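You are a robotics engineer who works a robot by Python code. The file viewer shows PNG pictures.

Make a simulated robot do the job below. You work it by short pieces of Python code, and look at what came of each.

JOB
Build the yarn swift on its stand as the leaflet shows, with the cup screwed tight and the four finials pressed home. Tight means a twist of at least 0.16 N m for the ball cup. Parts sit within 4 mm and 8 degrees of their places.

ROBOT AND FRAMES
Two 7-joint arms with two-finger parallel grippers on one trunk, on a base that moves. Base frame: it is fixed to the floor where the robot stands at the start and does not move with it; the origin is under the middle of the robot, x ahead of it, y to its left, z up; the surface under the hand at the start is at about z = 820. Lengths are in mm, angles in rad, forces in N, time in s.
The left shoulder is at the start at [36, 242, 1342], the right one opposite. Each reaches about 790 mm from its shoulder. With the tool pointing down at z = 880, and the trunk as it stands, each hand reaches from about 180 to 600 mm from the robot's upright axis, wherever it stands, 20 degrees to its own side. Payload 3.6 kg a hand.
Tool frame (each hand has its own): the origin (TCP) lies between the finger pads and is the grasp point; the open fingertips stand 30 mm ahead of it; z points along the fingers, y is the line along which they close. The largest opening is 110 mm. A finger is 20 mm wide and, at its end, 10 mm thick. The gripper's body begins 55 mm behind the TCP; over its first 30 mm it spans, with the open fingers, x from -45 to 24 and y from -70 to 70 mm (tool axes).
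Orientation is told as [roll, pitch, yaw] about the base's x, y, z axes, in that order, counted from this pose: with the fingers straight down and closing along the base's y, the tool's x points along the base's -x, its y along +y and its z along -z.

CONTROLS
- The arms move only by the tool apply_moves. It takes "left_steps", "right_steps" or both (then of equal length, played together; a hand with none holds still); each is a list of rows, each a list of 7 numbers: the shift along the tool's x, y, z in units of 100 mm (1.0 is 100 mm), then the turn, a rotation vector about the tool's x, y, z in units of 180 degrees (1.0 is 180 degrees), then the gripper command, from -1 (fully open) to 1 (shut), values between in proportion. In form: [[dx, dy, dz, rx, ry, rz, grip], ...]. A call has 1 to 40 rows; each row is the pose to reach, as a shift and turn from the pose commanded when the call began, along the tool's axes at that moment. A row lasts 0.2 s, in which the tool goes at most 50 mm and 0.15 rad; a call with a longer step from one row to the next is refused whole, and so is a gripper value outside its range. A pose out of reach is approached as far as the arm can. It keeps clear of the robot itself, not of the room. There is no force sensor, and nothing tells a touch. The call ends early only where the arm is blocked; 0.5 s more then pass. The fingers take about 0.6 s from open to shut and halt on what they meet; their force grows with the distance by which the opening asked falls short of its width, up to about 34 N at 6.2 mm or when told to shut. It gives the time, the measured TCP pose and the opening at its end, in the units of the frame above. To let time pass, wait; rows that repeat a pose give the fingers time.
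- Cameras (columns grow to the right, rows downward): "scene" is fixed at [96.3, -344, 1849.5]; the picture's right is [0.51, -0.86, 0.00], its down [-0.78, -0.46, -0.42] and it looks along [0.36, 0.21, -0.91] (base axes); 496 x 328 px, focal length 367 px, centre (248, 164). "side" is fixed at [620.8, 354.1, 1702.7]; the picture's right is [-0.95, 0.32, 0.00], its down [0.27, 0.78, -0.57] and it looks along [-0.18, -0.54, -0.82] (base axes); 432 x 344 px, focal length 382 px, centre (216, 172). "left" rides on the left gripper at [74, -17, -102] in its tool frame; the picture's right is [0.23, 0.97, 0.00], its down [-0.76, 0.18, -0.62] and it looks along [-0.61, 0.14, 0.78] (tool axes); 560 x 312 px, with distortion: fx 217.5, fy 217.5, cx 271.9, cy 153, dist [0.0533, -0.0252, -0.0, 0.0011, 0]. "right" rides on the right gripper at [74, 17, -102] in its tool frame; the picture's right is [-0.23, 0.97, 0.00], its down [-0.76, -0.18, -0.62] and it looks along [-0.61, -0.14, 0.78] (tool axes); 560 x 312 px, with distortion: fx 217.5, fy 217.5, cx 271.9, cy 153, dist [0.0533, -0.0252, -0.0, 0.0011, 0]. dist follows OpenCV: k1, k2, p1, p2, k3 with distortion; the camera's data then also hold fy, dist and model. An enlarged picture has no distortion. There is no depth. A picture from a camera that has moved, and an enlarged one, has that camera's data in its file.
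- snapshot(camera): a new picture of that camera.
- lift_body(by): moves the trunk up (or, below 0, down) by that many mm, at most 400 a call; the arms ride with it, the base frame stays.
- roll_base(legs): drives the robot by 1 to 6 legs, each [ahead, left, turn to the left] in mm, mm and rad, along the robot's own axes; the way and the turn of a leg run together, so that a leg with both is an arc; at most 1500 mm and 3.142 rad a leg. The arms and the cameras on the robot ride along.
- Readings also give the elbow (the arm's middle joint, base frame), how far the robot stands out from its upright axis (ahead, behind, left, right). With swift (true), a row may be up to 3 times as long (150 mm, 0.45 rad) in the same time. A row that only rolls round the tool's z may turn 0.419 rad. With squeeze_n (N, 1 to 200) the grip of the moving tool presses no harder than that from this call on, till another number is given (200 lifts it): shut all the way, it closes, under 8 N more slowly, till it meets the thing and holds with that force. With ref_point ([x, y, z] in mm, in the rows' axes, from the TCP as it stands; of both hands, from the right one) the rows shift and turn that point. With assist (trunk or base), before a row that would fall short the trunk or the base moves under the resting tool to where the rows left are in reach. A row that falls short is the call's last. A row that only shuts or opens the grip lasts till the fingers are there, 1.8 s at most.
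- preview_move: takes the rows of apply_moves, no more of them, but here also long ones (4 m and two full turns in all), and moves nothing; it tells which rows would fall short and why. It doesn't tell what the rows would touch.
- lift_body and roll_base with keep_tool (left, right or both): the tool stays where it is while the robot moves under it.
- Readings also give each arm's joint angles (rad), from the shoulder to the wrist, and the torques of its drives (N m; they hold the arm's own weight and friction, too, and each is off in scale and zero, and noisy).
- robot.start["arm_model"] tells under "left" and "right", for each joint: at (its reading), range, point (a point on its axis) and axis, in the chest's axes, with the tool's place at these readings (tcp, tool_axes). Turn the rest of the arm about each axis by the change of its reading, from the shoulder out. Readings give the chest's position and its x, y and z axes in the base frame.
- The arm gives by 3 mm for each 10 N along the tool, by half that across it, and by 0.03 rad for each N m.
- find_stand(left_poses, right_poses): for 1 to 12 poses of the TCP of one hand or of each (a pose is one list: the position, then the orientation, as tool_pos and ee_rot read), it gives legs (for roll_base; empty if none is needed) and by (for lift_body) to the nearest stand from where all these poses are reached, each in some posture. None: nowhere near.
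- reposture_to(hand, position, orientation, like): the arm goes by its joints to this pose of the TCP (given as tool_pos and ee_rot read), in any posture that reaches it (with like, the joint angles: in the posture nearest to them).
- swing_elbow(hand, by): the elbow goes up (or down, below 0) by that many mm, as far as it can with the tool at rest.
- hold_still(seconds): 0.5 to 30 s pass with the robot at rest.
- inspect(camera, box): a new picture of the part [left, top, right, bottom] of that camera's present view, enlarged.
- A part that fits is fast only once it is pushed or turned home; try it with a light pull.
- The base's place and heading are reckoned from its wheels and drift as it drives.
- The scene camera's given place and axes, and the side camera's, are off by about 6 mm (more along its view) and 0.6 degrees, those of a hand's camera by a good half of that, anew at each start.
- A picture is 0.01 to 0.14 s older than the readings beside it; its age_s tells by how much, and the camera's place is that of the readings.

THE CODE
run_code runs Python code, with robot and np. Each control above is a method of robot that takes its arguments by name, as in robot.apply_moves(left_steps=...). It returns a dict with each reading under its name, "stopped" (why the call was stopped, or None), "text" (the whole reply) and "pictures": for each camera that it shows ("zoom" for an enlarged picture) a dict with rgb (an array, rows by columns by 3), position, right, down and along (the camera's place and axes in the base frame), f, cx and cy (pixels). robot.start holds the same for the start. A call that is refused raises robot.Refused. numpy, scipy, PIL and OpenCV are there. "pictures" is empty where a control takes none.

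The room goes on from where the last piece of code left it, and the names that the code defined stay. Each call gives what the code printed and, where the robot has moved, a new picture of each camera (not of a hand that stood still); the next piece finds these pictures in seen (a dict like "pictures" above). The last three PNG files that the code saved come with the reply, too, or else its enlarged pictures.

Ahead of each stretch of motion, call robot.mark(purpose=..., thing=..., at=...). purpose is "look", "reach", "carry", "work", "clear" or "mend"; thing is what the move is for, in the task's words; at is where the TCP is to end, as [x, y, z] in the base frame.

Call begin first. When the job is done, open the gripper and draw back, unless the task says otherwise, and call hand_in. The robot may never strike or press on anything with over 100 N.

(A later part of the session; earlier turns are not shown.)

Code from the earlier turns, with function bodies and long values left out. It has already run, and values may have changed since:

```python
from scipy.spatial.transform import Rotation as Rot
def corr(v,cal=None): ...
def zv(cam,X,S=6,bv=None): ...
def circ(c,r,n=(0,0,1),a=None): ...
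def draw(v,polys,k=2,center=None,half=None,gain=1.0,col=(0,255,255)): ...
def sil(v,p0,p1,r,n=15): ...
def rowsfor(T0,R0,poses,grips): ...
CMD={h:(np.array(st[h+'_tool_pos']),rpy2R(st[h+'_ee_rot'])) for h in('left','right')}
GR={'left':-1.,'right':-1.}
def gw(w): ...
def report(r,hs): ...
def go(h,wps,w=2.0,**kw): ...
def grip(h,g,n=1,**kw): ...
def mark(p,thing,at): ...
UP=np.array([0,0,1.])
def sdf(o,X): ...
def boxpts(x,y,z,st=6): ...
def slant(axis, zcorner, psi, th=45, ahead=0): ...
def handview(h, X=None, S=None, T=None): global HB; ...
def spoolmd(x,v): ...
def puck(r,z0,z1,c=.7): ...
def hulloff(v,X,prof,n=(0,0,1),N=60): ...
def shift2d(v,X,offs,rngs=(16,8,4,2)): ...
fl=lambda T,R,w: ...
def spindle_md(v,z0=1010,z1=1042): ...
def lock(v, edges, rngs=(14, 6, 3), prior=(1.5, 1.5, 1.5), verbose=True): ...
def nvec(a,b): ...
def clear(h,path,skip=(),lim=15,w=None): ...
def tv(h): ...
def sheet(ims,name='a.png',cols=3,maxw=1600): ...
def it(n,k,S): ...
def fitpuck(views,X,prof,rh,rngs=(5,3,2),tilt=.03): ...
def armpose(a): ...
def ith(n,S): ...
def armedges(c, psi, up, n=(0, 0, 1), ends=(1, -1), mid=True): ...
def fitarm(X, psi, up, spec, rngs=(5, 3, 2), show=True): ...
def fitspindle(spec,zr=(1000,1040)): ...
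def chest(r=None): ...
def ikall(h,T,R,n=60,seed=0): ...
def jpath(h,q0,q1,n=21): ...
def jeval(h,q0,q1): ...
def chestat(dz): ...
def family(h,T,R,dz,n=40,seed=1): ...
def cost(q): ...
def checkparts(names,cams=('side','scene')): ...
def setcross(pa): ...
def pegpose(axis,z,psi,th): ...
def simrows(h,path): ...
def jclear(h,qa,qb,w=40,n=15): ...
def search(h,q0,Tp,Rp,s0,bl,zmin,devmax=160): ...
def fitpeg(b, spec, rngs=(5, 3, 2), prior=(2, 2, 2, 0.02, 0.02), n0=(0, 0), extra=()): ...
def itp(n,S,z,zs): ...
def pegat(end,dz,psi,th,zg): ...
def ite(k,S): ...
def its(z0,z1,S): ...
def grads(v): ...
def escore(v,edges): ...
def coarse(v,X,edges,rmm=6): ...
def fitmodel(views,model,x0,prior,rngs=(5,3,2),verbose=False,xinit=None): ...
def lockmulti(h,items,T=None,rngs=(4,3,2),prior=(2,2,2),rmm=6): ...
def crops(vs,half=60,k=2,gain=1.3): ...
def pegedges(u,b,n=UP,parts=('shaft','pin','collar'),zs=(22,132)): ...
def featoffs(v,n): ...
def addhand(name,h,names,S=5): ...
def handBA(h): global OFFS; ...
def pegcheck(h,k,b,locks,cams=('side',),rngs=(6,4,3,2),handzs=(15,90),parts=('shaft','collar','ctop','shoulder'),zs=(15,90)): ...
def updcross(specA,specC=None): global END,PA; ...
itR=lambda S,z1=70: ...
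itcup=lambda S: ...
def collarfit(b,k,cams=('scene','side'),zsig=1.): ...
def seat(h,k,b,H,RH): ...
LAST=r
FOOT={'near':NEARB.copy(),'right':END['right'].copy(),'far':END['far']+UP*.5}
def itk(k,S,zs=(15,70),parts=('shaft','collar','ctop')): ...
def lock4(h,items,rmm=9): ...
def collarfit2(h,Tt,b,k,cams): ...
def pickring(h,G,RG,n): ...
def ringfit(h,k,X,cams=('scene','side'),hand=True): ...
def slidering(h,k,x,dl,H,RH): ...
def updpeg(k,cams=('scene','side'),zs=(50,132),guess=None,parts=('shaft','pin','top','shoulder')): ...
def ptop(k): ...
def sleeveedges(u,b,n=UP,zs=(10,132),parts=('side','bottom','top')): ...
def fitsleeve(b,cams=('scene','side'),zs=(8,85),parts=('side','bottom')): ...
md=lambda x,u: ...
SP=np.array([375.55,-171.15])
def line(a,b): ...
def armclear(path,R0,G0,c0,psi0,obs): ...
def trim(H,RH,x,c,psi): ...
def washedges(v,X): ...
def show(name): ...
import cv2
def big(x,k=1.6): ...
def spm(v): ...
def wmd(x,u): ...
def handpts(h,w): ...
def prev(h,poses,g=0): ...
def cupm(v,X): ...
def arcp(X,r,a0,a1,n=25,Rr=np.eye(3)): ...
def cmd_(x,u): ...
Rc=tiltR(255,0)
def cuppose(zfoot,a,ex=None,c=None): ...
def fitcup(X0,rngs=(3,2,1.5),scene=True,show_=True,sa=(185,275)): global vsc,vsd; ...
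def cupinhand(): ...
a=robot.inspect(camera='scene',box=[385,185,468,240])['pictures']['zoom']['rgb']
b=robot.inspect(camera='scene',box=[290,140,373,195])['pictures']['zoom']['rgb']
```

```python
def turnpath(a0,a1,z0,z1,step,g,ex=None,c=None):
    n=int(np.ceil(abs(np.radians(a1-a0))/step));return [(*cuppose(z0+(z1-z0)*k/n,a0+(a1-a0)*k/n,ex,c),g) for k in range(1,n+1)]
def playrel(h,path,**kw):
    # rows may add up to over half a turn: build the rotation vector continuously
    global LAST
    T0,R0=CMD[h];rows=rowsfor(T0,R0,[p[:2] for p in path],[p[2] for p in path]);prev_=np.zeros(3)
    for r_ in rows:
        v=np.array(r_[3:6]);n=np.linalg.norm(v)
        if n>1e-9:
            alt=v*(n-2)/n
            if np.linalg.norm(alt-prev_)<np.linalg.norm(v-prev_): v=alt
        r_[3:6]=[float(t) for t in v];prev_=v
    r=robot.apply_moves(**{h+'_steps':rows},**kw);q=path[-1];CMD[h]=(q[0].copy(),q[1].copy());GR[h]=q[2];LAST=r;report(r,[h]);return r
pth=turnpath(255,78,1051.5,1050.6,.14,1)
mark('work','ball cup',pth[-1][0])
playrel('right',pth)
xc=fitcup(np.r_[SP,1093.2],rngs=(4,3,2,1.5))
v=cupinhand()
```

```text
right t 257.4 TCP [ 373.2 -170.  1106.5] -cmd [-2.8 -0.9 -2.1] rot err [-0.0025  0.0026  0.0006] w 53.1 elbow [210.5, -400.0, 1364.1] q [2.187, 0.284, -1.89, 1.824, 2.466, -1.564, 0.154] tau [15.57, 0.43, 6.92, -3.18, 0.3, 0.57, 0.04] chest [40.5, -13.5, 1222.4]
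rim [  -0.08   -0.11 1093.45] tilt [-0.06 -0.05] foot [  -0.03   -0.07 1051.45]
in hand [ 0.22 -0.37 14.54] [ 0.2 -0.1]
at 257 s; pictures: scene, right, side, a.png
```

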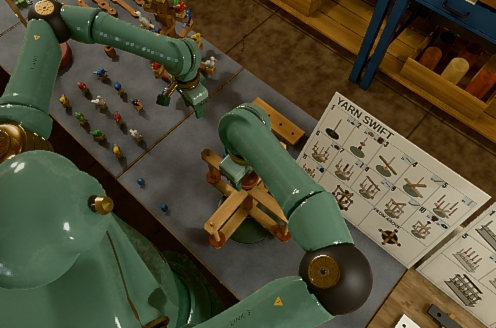

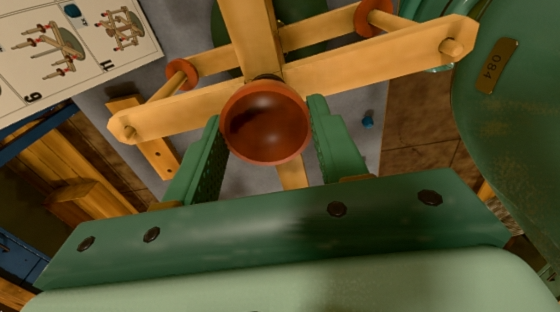

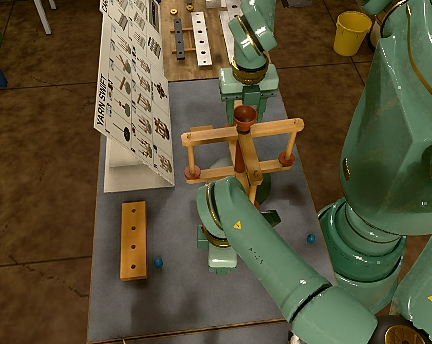

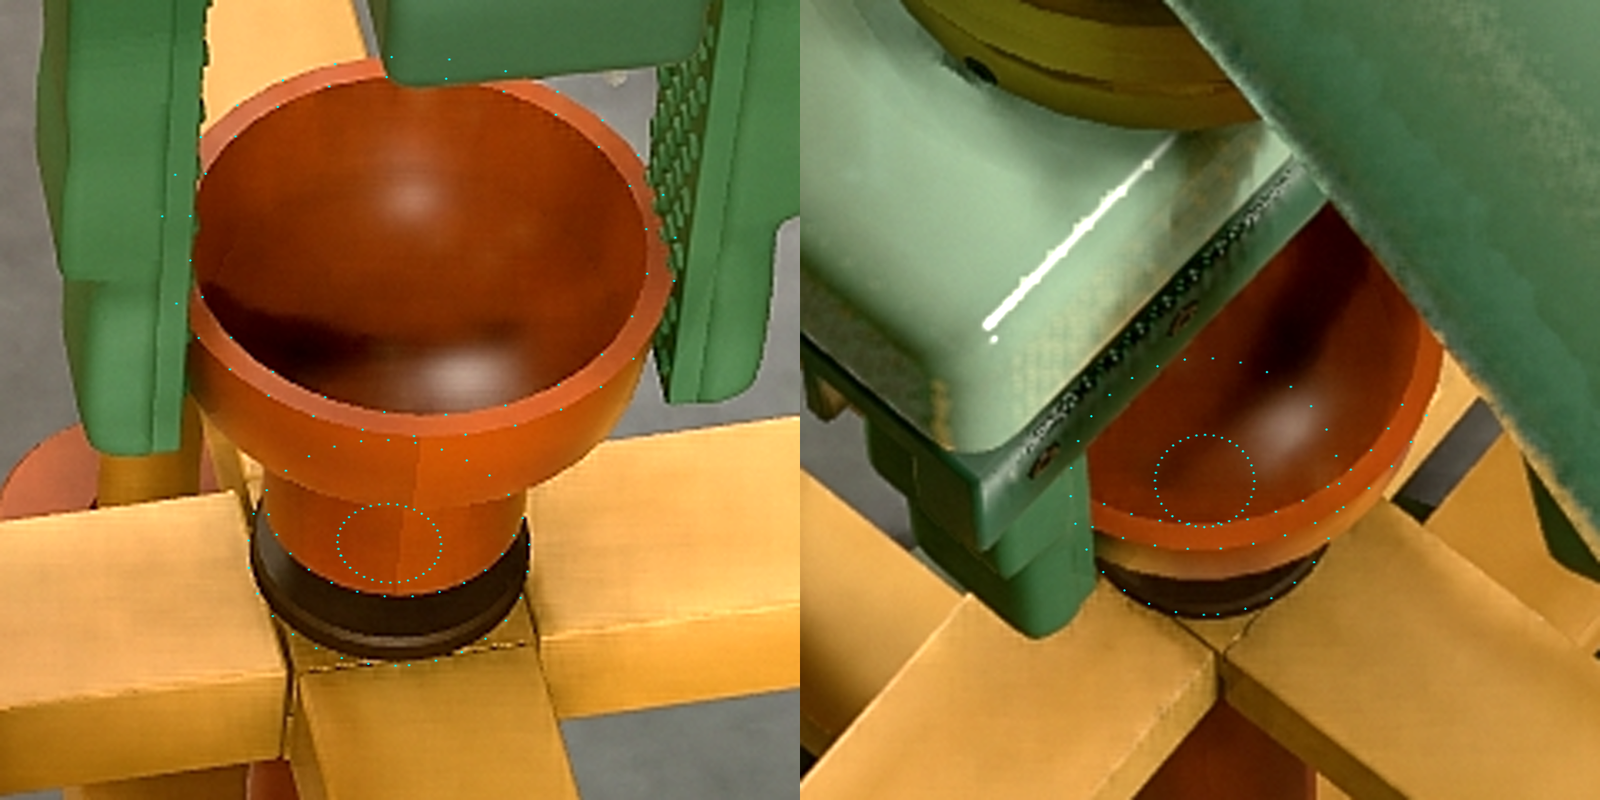

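```python
print(LAST["right joints allow a turn about the tool's z of"])
def ramp(total,step=.38,first=(.14,.28),last=(.28,.14)):
    s=np.sign(total);mid=abs(total)-sum(first)-sum(last);n=int(np.ceil(mid/step))
    return s*np.cumsum(list(first)+[mid/n]*n+list(last))
def roll(h,total,shift=(0,0,0),ex=(0,0,0),g=None,angs=None,**kw):
    # total>0: clockwise seen from above; the shift (base axes) is made in the first row
    global LAST
    T0,R0=CMD[h];angs=ramp(total) if angs is None else angs;s=R0.T@np.array(shift,float)/100
    gs=[GR[h] if g is None else g]*len(angs) if np.ndim(g)==0 else g
    rows=[[float(s[0]),float(s[1]),float(s[2]),0.,0.,float(a/np.pi),float(gg)] for a,gg in zip(angs,gs)]
    if np.any(ex): kw['ref_point']=[float(e) for e in ex]
    r=robot.apply_moves(**{h+'_steps':rows},**kw)
    R1=R0@Rot.from_rotvec([0,0,angs[-1]]).as_matrix();ex=np.array(ex,float)
    CMD[h]=(T0+np.array(shift)+R0@ex-R1@ex,R1);GR[h]=gs[-1];LAST=r;report(r,[h]);print('   allow',r.get("right joints allow a turn about the tool's z of"));return r
mark('work','ball cup',CMD['right'][0])
roll('right',2.6,shift=(-0.6,-1.4,-0.1),ex=(1.2,0,0))
xc=fitcup(np.r_[SP,1092.9],rngs=(3,2,1.5))
v=cupinhand()
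```

```text
[3.316, -4.014]
right t 259.5 TCP [ 373.  -173.1 1106.2] -cmd [-2.5 -0.3 -2.3] rot err [ 0.0009  0.0035 -0.0004] w 53.1 elbow [189.5, -365.1, 1415.5] q [2.417, 0.187, -2.159, 1.831, 2.604, -1.276, 2.491] tau [14.61, 2.21, 4.99, -3.29, 0.64, -0.05, 0.0] chest [40.3, -14.4, 1222.2]
   allow [0.698, -6.283]
rim [   0.21    0.34 1093.59] tilt [ 0.05 -0.17] foot [   0.17    0.46 1051.59]
in hand [ 0.14 -0.43 14.8 ] [ 0.3 -0.1]
at 259 s; pictures: scene, right, side, a.png
```

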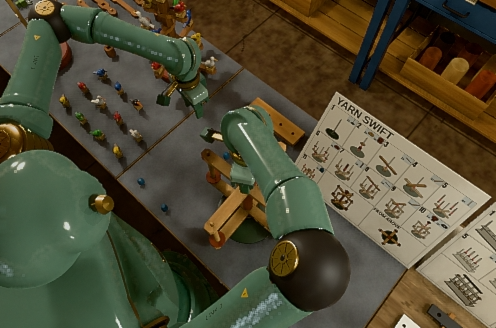

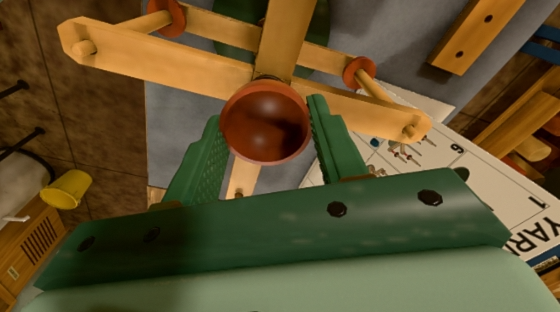

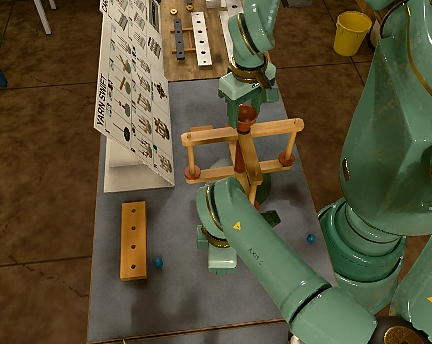

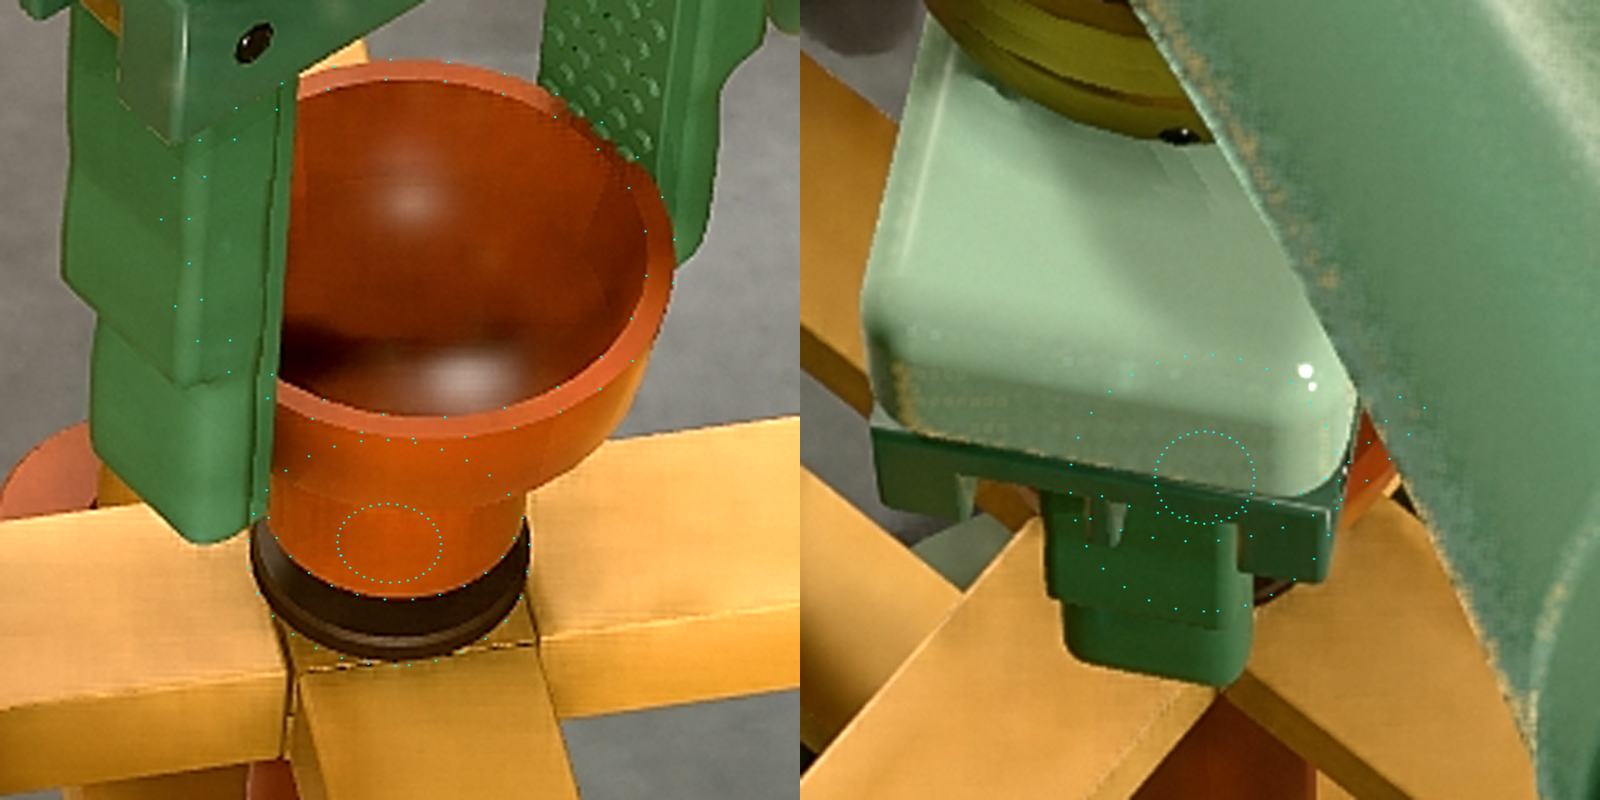

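```python
AX=SP+[-0.06,-0.1]
def cupz(z0,show_=True):
    u=zv('side',np.r_[SP,1067.],6);u['rk']=2
    md=lambda x,u:[arcp(np.r_[AX,x[0]],28,0,355,48),arcp(np.r_[AX,x[0]],25,0,355,48),arcp(np.r_[AX,x[0]-42],14.4,10,120,25)]
    x=fitmodel([u],md,[z0],[3],(3,2,1.5,1));print('cup foot z %.2f'%(x[0]-42))
    if show_: sheet([draw(u,md(x,u),5,center=np.r_[SP,1067],half=110,gain=1.6)],'a.png',1)
    return x[0],u
z,u=cupz(1093)
def pins(show_=False):
    out={}
    for k in FOOT:
        X=ptop(k);u=zv('side',X,6);u['rk']=2
        o=[e-X for e in pegedges(u,np.r_[X[:2],885.],UP,('top',))+sil(u,X-UP*10,X-UP*2,4,8)]
        s=coarse(u,X,[X+e for e in o],8);Y=shift2d(u,X+s,o,(3,2));C=corr(u)[0];Y=C+(Y-C)*(1053.3-C[2])/(Y[2]-C[2]);out[k]=(Y-X)[:2].round(1).tolist()
    print(out)
pins()
```

```text
cup foot z 1051.09
{'near': [-0.0, -0.9], 'right': [5.2, 11.6], 'far': [0.1, -0.5], 'left': [0.1, -0.0]}
at 259 s; pictures: a.png
```

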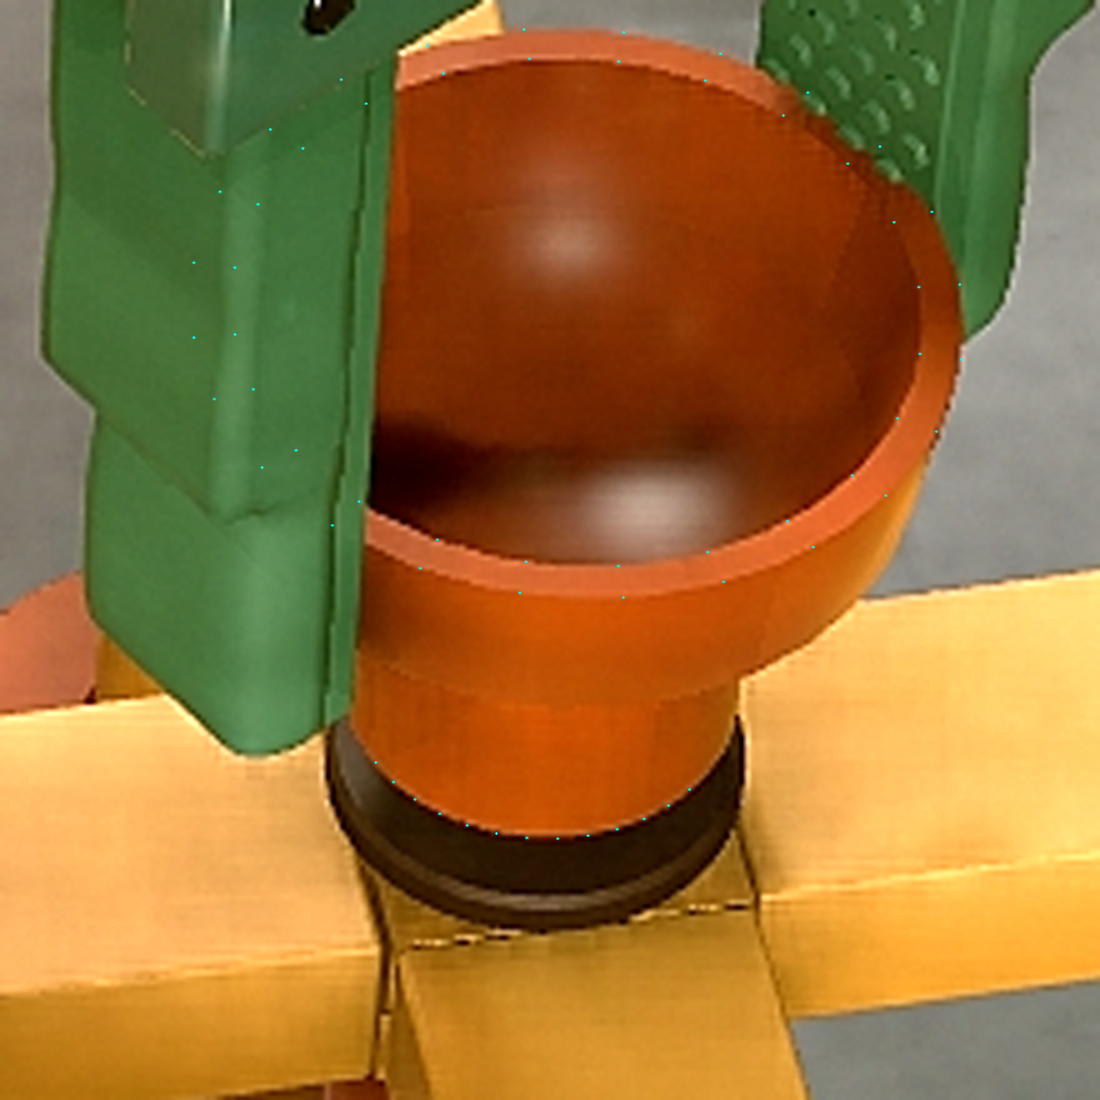

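```python
T0,R0=CMD['right']
mark('reach','ball cup',T0+R0@[1.2,0,0])
grip('right',gw(66),1)
v=cupinhand()
roll('right',-5.5,shift=R0@[1.2,0,0]+[0,0,0.6],angs=ramp(-5.5,.41,(.14,.3),(.25,)))
v=cupinhand();z,u=cupz(1093,False)
```

```text
right t 260.1 TCP [ 372.8 -172.8 1106.3] -cmd [-2.7  0.  -2.2] rot err [ 0.0009  0.0035 -0.0004] w 65.7 elbow [189.5, -365.1, 1415.5] q [2.417, 0.187, -2.159, 1.831, 2.606, -1.278, 2.491] tau [14.53, 2.5, 4.47, -3.62, 0.21, -0.02, 0.01] chest [40.1, -14.4, 1222.2]
in hand [-0.09 -0.34 14.81] [ 0.1 -0.1]
right t 263.6 TCP [ 374.4 -171.3 1107.1] -cmd [-0.7  0.4 -2. ] rot err [-0.0009 -0.0018 -0.0002] w 65.7 elbow [241.8, -414.5, 1211.8] q [1.627, 0.297, -1.258, 1.833, 2.487, -2.384, -2.185] tau [16.29, 0.65, 6.44, 0.06, 0.26, 0.02, 0.05] chest [40.7, -14.2, 1222.7]
   allow [6.283, -1.222]
in hand [-0.7  -0.76 15.44] [-0.  0.]
cup foot z 1051.06
at 264 s; pictures: scene, right, side, 1517_zoom.png, 1520_zoom.png, 1522_zoom.png
```

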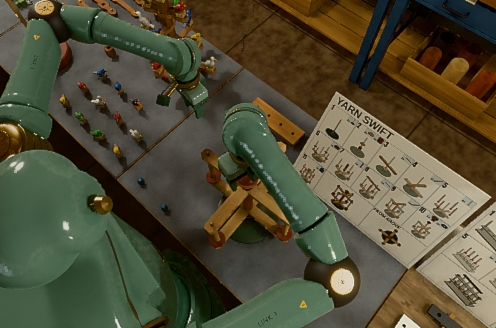

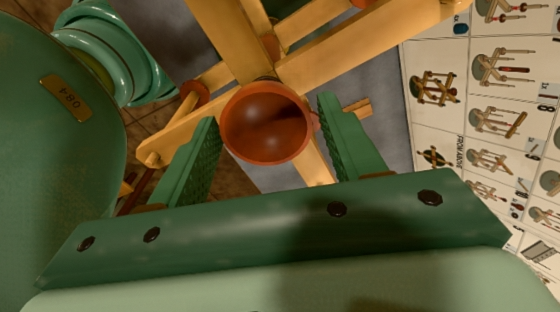

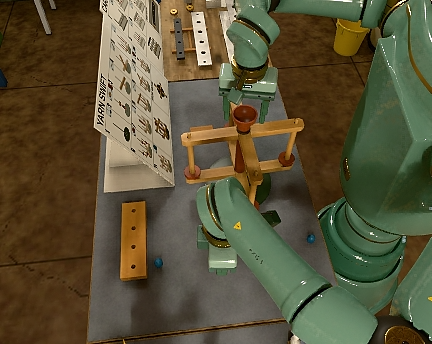

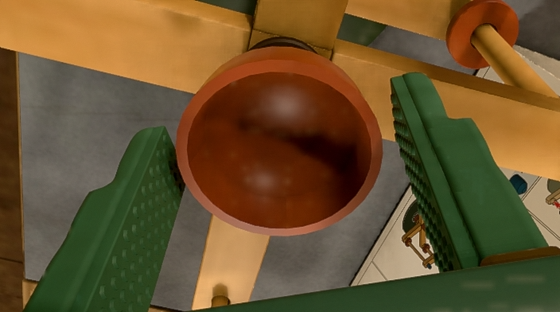

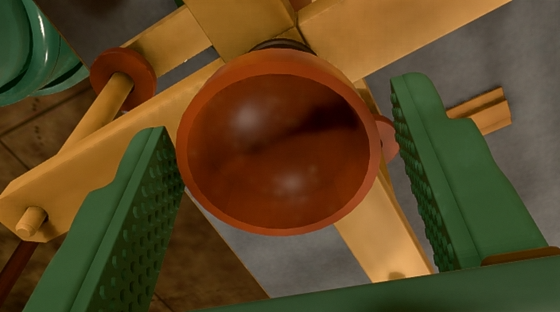

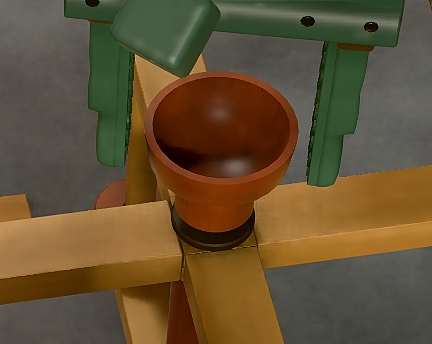

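```python
T0,R0=CMD['right']
mark('work','ball cup',T0)
grip('right',1,1,squeeze_n=7)
roll('right',5.6,shift=R0@[0.1,-0.3,0]+[0,0,-0.4],angs=ramp(5.6,.41,(.14,.3),(.25,)))
v=cupinhand();z,u=cupz(z-1.1);pins()
```

```text
right t 264.7 TCP [ 374.1 -171.1 1107. ] -cmd [-1.   0.6 -2.1] rot err [ 0.      0.     -0.0002] w 54.5 elbow [240.9, -412.5, 1211.5] q [1.63, 0.297, -1.26, 1.831, 2.492, -2.384, -2.187] tau [15.98, -0.04, 6.05, -0.67, -0.04, -0.21, -0.03] chest [40.2, -13.9, 1222.8]
right t 268.1 TCP [ 373.6 -171.4 1106.3] -cmd [-1.3  0.  -2.4] rot err [ 0.0007  0.0012 -0.0034] w 54.3 elbow [193.6, -358.7, 1420.2] q [2.436, 0.173, -2.18, 1.834, 2.616, -1.248, 2.573] tau [14.33, 2.33, 4.75, -3.05, 0.61, 0.05, 0.03] chest [40.9, -14.1, 1222.3]
   allow [0.698, -6.283]
in hand [-1.25 -0.39 15.88] [0.1 0. ]
cup foot z 1049.91
{'near': [-0.2, -1.0], 'right': [7.2, 7.7], 'far': [0.1, -0.5], 'left': [0.1, -0.0]}
at 268 s; pictures: scene, right, side, a.png
```

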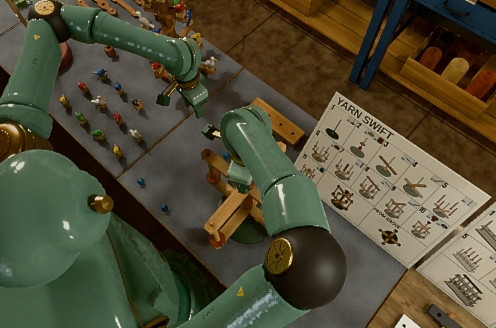

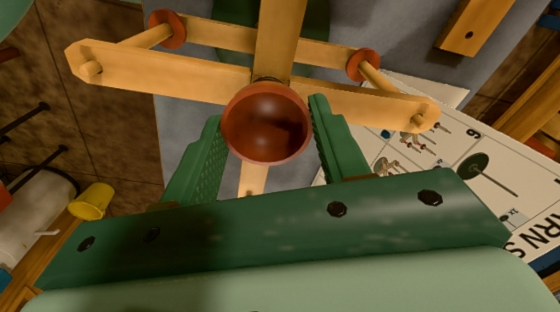

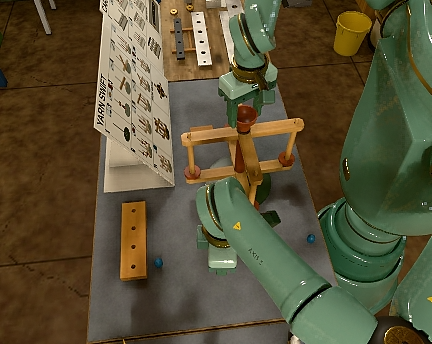

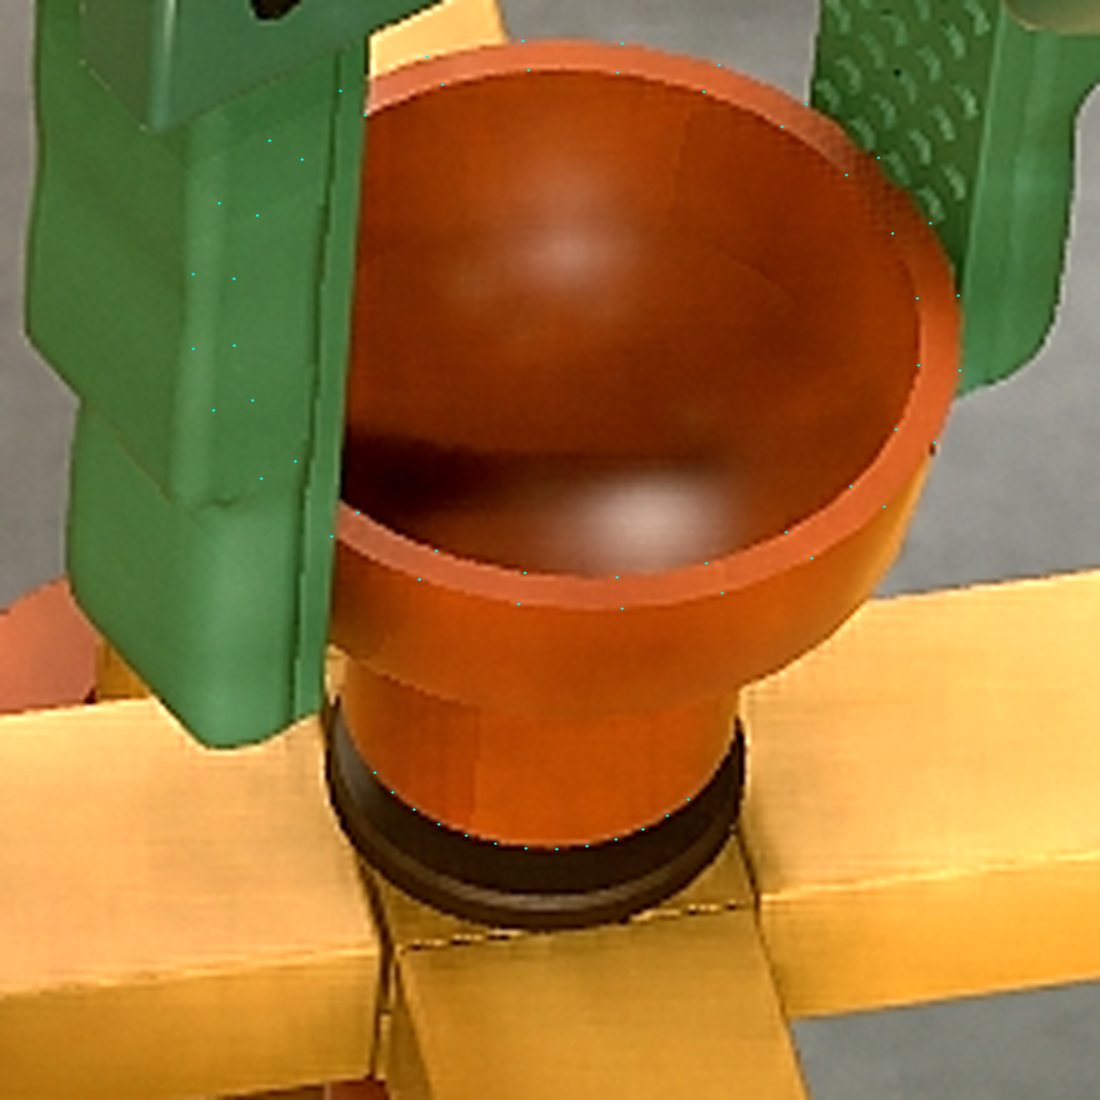

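```python
def regrip(back=6.0,dz=-0.6,sq=7):
    mark('reach','ball cup',CMD['right'][0]+[0,0,dz])
    grip('right',gw(65),1)
    roll('right',-back,shift=[0,0,dz],angs=ramp(-back,.41,(.14,.3),(.25,)))
    mark('work','ball cup',CMD['right'][0])
    grip('right',1,1,squeeze_n=sq)
def stroke(a=6.0,dz=-0.55):
    global z,u
    mark('work','ball cup',CMD['right'][0]+[0,0,dz])
    roll('right',a,shift=[0,0,dz],angs=ramp(a,.41,(.14,.3),(.25,)))
    cupinhand();z0=z;z,u=cupz(z-1.25*a/6.283);print('sank %.2f of %.2f'%(z0-z,1.25*a/6.283));pins()
regrip();stroke()
```

```text
right t 268.7 TCP [ 373.  -169.8 1108. ] -cmd [-1.9  1.6 -0.7] rot err [ 0.0012 -0.0007 -0.0004] w 65.5 elbow [193.6, -358.7, 1420.2] q [2.436, 0.173, -2.178, 1.833, 2.62, -1.25, 2.569] tau [13.47, 2.35, 4.31, -3.98, 0.29, -0.11, -0.05] chest [40.6, -14.0, 1222.3]
right t 272.3 TCP [ 373.8 -171.  1105.2] -cmd [-1.1  0.4 -2.9] rot err [-0.0021 -0.0029  0.0038] w 65.5 elbow [243.2, -409.7, 1203.2] q [1.597, 0.284, -1.218, 1.836, 2.517, -2.457, -2.531] tau [15.71, -0.47, 6.09, 0.2, 0.24, 0.0, 0.05] chest [40.7, -15.5, 1222.2]
   allow [6.283, -0.698]
right t 273.5 TCP [ 373.7 -170.8 1105. ] -cmd [-1.2  0.6 -3.1] rot err [-0.0021 -0.0019  0.0038] w 55.1 elbow [241.6, -411.3, 1203.9] q [1.599, 0.283, -1.22, 1.834, 2.519, -2.457, -2.531] tau [16.57, -0.28, 6.67, -0.15, 0.28, -0.09, -0.01] chest [40.6, -15.6, 1222.2]
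right t 277.1 TCP [ 373.5 -170.4 1103.4] -cmd [-1.4  1.  -4.1] rot err [-0.0012  0.0049  0.0006] w 52.8 elbow [191.3, -360.2, 1417.7] q [2.428, 0.171, -2.176, 1.827, 2.618, -1.258, 2.573] tau [15.04, 2.91, 4.8, -4.36, -0.01, 0.2, 0.04] chest [39.4, -15.0, 1223.1]
   allow [0.698, -6.283]
in hand [-1.31 -0.44 15.43] [-0.  -0.2]
cup foot z 1048.75
sank 1.16 of 1.19
{'near': [-0.0, -1.0], 'right': [9.4, 8.5], 'far': [0.1, -0.4], 'left': [0.1, 0.0]}
at 277 s; pictures: scene, side, a.png
```

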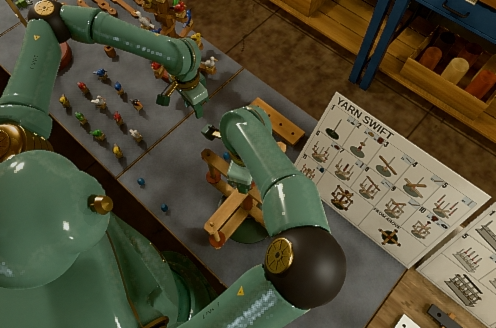

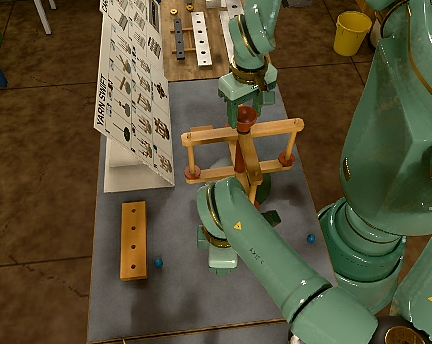

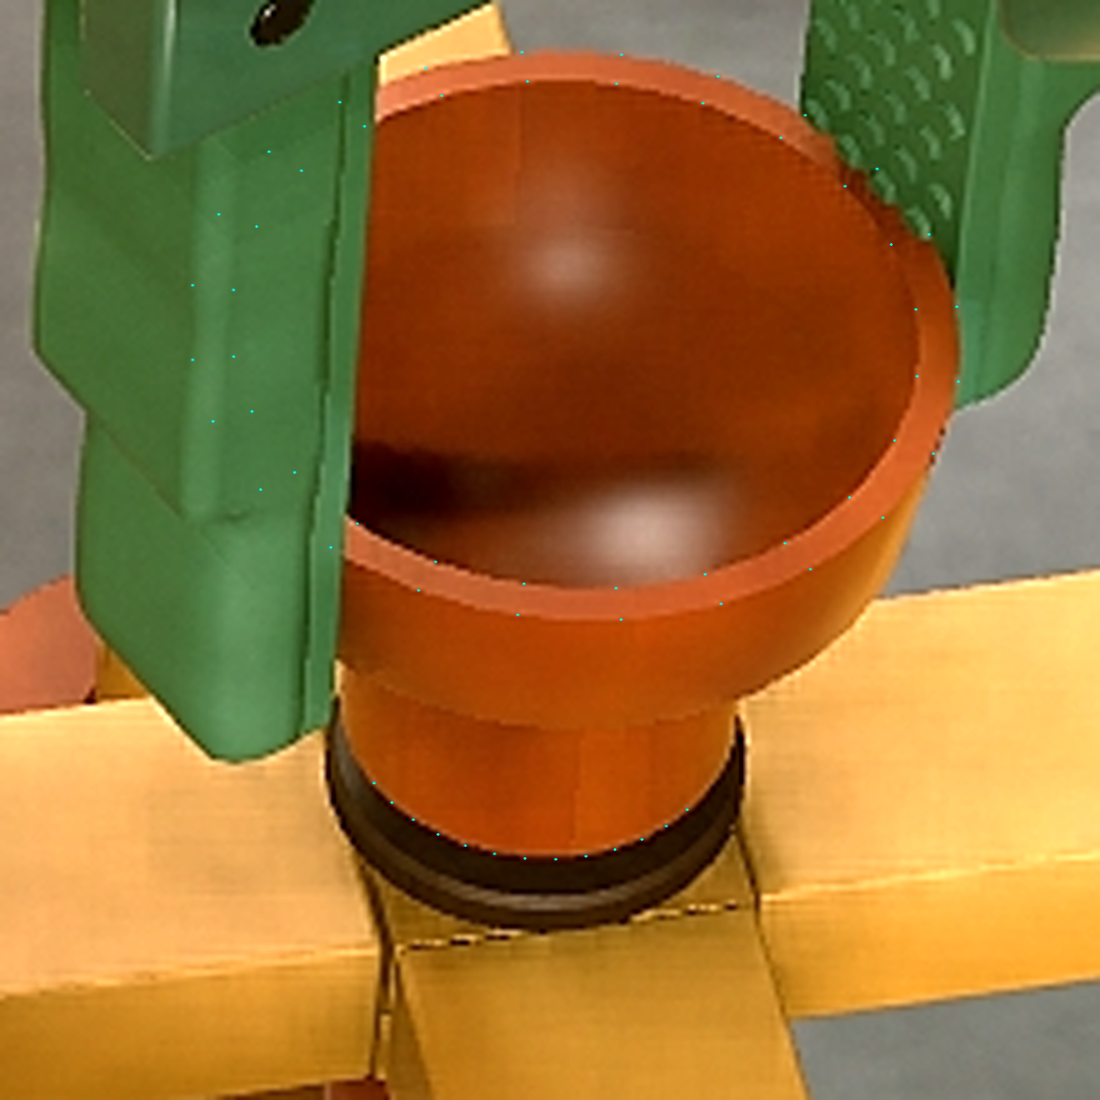

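```python
mark('reach','ball cup',CMD['right'][0])
grip('right',gw(65),1)
roll('right',-6.0,shift=[0,0,-0.3],angs=ramp(-6.0,.41,(.14,.3),(.25,)))
mark('work','ball cup',CMD['right'][0]+[0,0,-.6])
grip('right',gw(53.6),1,squeeze_n=8)
def part(a=2.0,dz=-0.2,step=.3):
    global z,u
    r=roll('right',a,shift=[0,0,dz],angs=ramp(a,step,(.14,),(.14,)))
    z0=z;z,u=cupz(z-1.25*a/6.283);t7=r['right_joint torques'][6];print('sank %.2f of %.2f'%(z0-z,1.25*a/6.283),'tau7',t7)
    return abs(t7)<.13 and z0-z>.6*1.25*a/6.283
for i in range(3):
    if not part(): break
pins()
```

```text
right t 277.8 TCP [ 373.  -170.8 1106.2] -cmd [-1.9  0.6 -1.3] rot err [ 0.0036 -0.0022 -0.0024] w 64.9 elbow [187.6, -356.6, 1418.3] q [2.431, 0.176, -2.175, 1.836, 2.611, -1.248, 2.574] tau [14.28, 3.22, 4.39, -3.52, 0.27, -0.08, 0.01] chest [39.8, -14.9, 1223.1]
right t 281.5 TCP [ 373.1 -170.6 1105.8] -cmd [-1.8  0.8 -1.5] rot err [-0.0019  0.0031  0.0068] w 64.9 elbow [244.5, -410.8, 1200.9] q [1.59, 0.279, -1.215, 1.831, 2.524, -2.47, -2.524] tau [15.51, -0.18, 6.31, 0.29, 0.13, -0.06, 0.05] chest [41.1, -14.6, 1222.6]
   allow [6.283, -0.698]
right t 282.6 TCP [ 371.9 -171.6 1105.5] -cmd [-3.  -0.2 -1.8] rot err [0.004  0.0008 0.0008] w 55.2 elbow [242.7, -410.8, 1200.9] q [1.588, 0.283, -1.211, 1.834, 2.52, -2.466, -2.522] tau [15.49, -1.08, 5.8, 0.14, 0.4, 0.12, 0.03] chest [41.0, -15.0, 1222.6]
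right t 284.6 TCP [ 372.2 -170.2 1105. ] -cmd [-2.7  1.2 -2. ] rot err [ 0.0053 -0.0028 -0.0024] w 55.2 elbow [223.3, -424.6, 1296.0] q [1.951, 0.34, -1.627, 1.84, 2.407, -1.857, -0.932] tau [15.6, 0.87, 6.4, -0.75, 0.78, 0.17, 0.08] chest [41.4, -14.7, 1222.5]
   allow [4.712, -2.793]
cup foot z 1046.75
sank 2.00 of 0.40 tau7 0.08
right t 286.5 TCP [ 372.3 -170.2 1104.6] -cmd [-2.6  1.2 -2.2] rot err [ 0.0048 -0.0013  0.0006] w 55.2 elbow [200.0, -383.2, 1391.0] q [2.325, 0.239, -2.054, 1.836, 2.525, -1.375, 0.703] tau [15.8, 3.29, 5.61, -3.46, 0.42, -0.32, 0.05] chest [41.2, -14.3, 1223.0]
   allow [2.618, -4.712]
cup foot z 1048.03
sank -1.28 of 0.40 tau7 0.05
{'near': [-0.1, -1.1], 'right': [2.9, -7.6], 'far': [0.1, -0.4], 'left': [0.0, -0.0]}
at 286 s; pictures: scene, right, side, a.png
```

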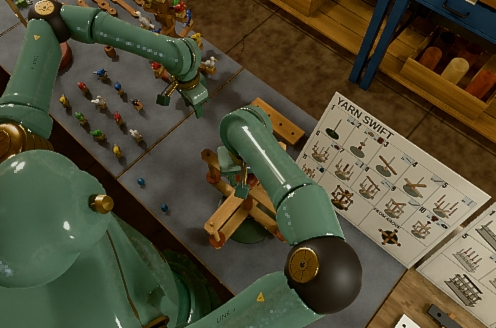

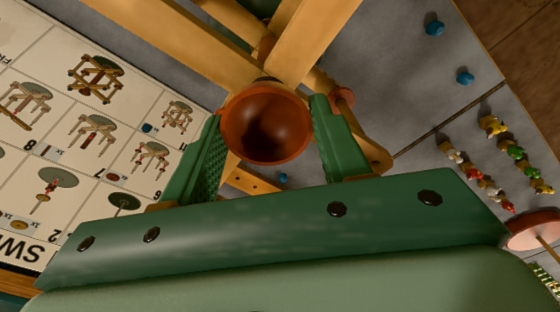

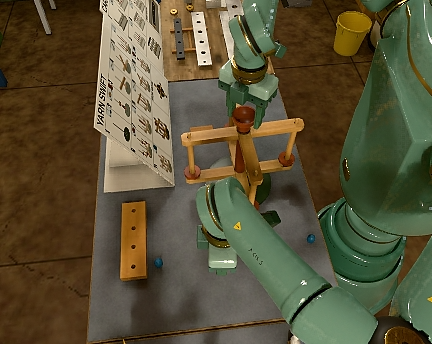

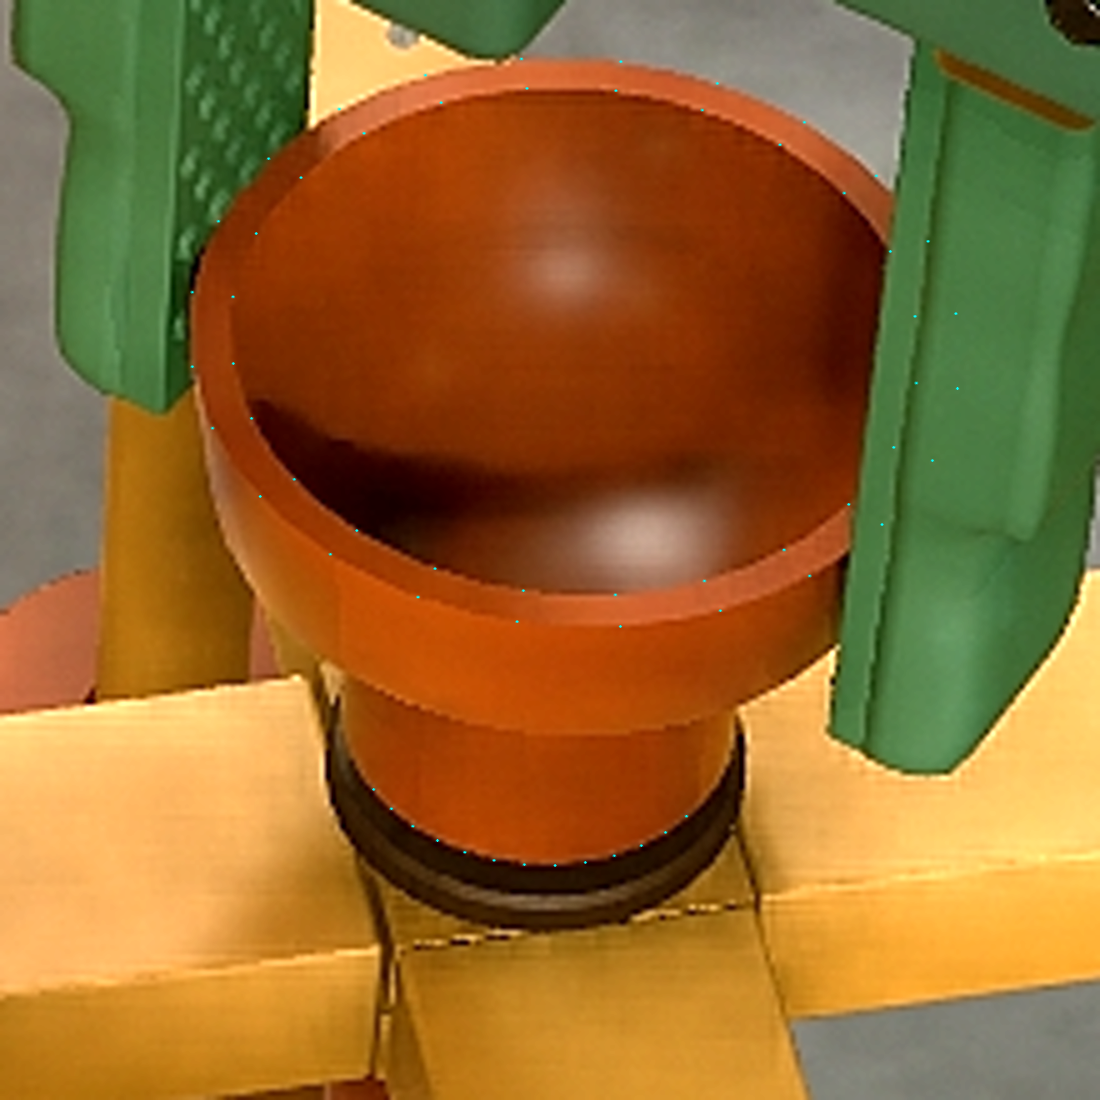

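```python
mark('work','ball cup',CMD['right'][0]+[0,0,-.3])
part(2.0,-0.3);pins()
```

```text
right t 288.3 TCP [ 372.1 -170.7 1104.3] -cmd [-2.8  0.7 -2.2] rot err [-0.0024  0.0015  0.0026] w 55.2 elbow [190.0, -357.7, 1421.2] q [2.429, 0.171, -2.18, 1.834, 2.609, -1.248, 2.573] tau [14.85, 4.35, 4.52, -4.31, 0.16, -0.32, 0.04] chest [40.4, -14.5, 1222.9]
   allow [0.698, -6.283]
cup foot z 1047.62
sank 0.41 of 0.40 tau7 0.04
{'near': [0.1, -0.9], 'right': [9.9, 12.9], 'far': [0.0, -0.4], 'left': [0.0, -0.0]}
at 288 s; pictures: scene, right, side, a.png
```

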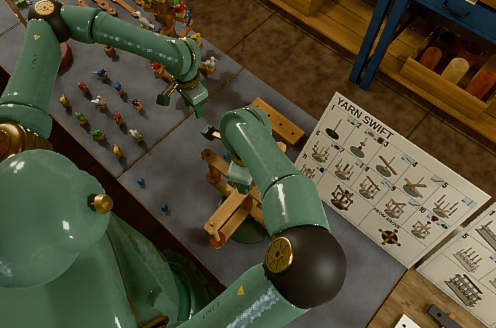

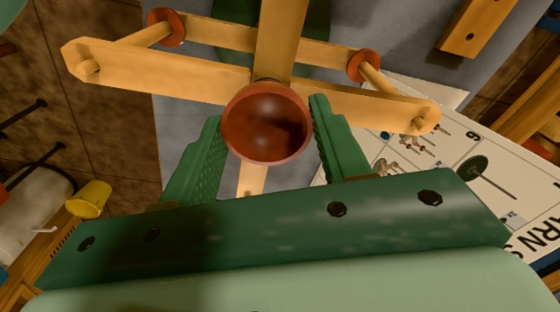

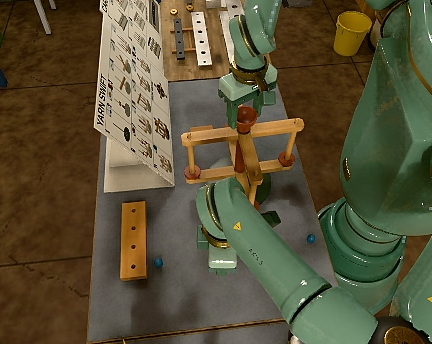

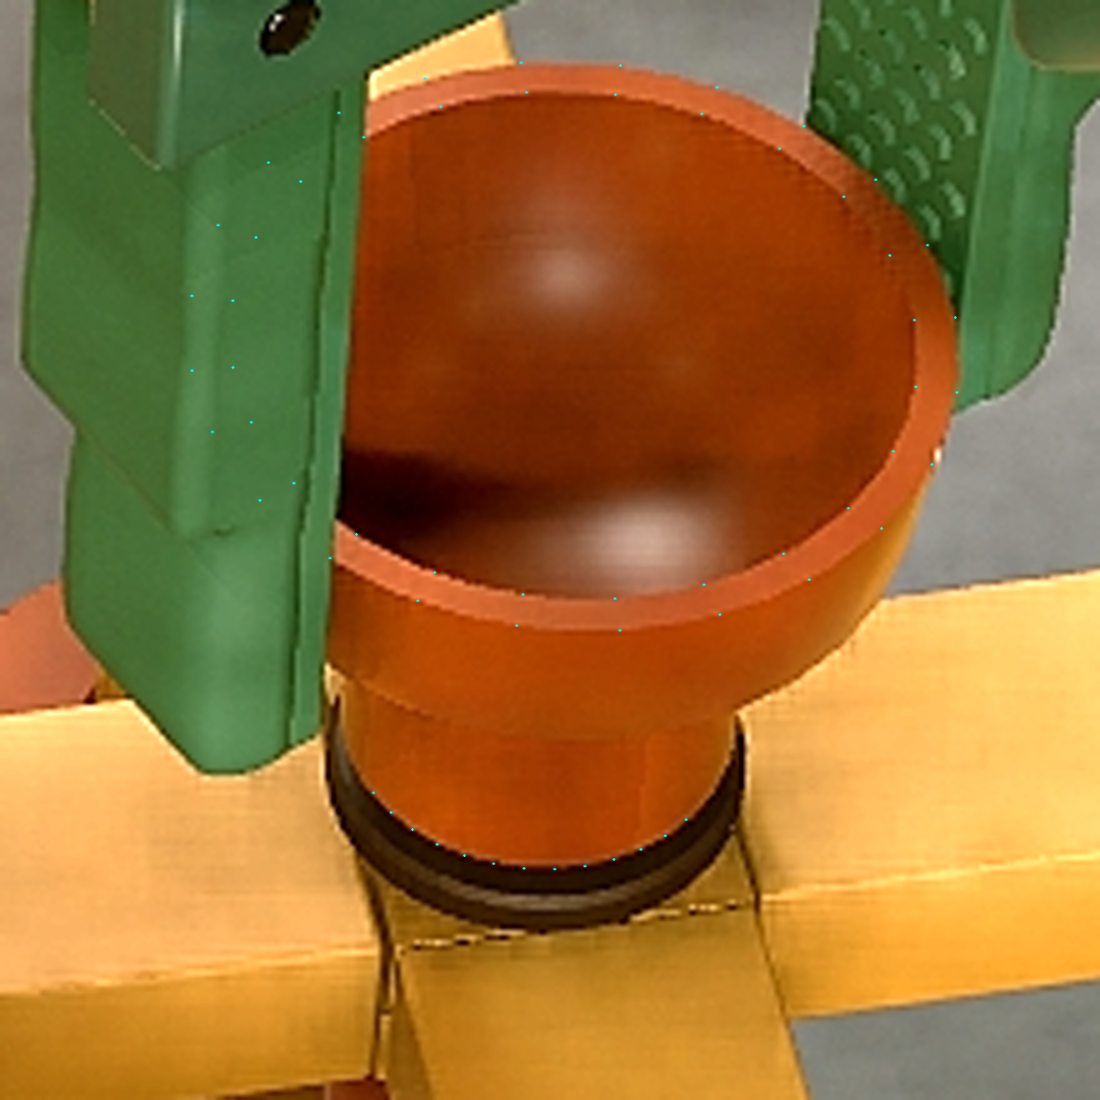

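```python
mark('reach','ball cup',CMD['right'][0])
grip('right',gw(65),1)
roll('right',-6.0,shift=[0,0,-0.5],angs=ramp(-6.0,.41,(.14,.3),(.25,)))
mark('work','ball cup',CMD['right'][0]+[0,0,-.6])
grip('right',gw(53.6),1,squeeze_n=8)
zs=z;tot=0
for a in (1.0,2.0,1.0,1.0,1.0):
    r=roll('right',a,shift=[0,0,-.12*a],angs=ramp(a,.26,(.14,),(.12,)));tot+=a
    t7=r['right_joint torques'][6];z,u=cupz(zs-.2*tot);print('turned',tot,'sank %.2f of %.2f'%(zs-z,.199*tot),'tau7',t7)
    if abs(t7)>.12: break
pins()
```

```text
right t 288.9 TCP [ 373.3 -172.2 1103.9] -cmd [-1.6 -0.8 -2.6] rot err [-0.0007  0.0029 -0.0004] w 65.4 elbow [190.0, -357.7, 1421.2] q [2.429, 0.171, -2.178, 1.833, 2.615, -1.251, 2.573] tau [14.36, 3.35, 4.52, -3.47, 0.2, 0.01, 0.03] chest [40.1, -14.7, 1223.0]
right t 292.5 TCP [ 372.3 -170.9 1105.6] -cmd [-2.6  0.5 -0.5] rot err [-0.003   0.0001  0.0038] w 65.4 elbow [239.0, -411.8, 1202.0] q [1.602, 0.284, -1.23, 1.833, 2.508, -2.442, -2.543] tau [15.38, -0.5, 6.13, -0.27, 0.26, -0.08, 0.06] chest [39.5, -14.1, 1222.0]
   allow [6.283, -0.698]
right t 293.5 TCP [ 372.1 -170.9 1105.5] -cmd [-2.8  0.5 -0.5] rot err [-0.0029  0.0021  0.0038] w 56.2 elbow [239.0, -411.8, 1202.0] q [1.602, 0.284, -1.232, 1.831, 2.51, -2.442, -2.543] tau [15.9, -0.35, 6.36, 0.13, 0.22, -0.06, 0.03] chest [39.4, -14.0, 1222.1]
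right t 294.9 TCP [ 373.7 -171.6 1102.9] -cmd [-1.2 -0.2 -3. ] rot err [-0.0055  0.0015 -0.0022] w 55.1 elbow [232.4, -420.1, 1253.6] q [1.782, 0.328, -1.438, 1.834, 2.423, -2.114, -1.765] tau [15.97, 0.54, 6.7, -0.43, 0.72, 0.24, 0.07] chest [39.7, -14.1, 1222.0]
   allow [5.585, -1.745]
cup foot z 1047.50
turned 1.0 sank 0.12 of 0.20 tau7 0.07
right t 297.1 TCP [ 373.7 -171.6 1103.2] -cmd [-1.2 -0.2 -2.5] rot err [ 0.0041 -0.0006  0.0066] w 54.8 elbow [209.3, -406.0, 1347.4] q [2.142, 0.309, -1.843, 1.838, 2.44, -1.606, -0.113] tau [14.64, 2.11, 5.28, -2.17, 0.17, -0.07, 0.18] chest [39.6, -13.8, 1222.0]
   allow [3.665, -3.665]
cup foot z 1047.20
turned 3.0 sank 0.42 of 0.60 tau7 0.18
{'near': [-0.1, -0.9], 'right': [8.5, 3.3], 'far': [0.0, -0.5], 'left': [0.0, -0.1]}
at 297 s; pictures: scene, right, side, a.png
```

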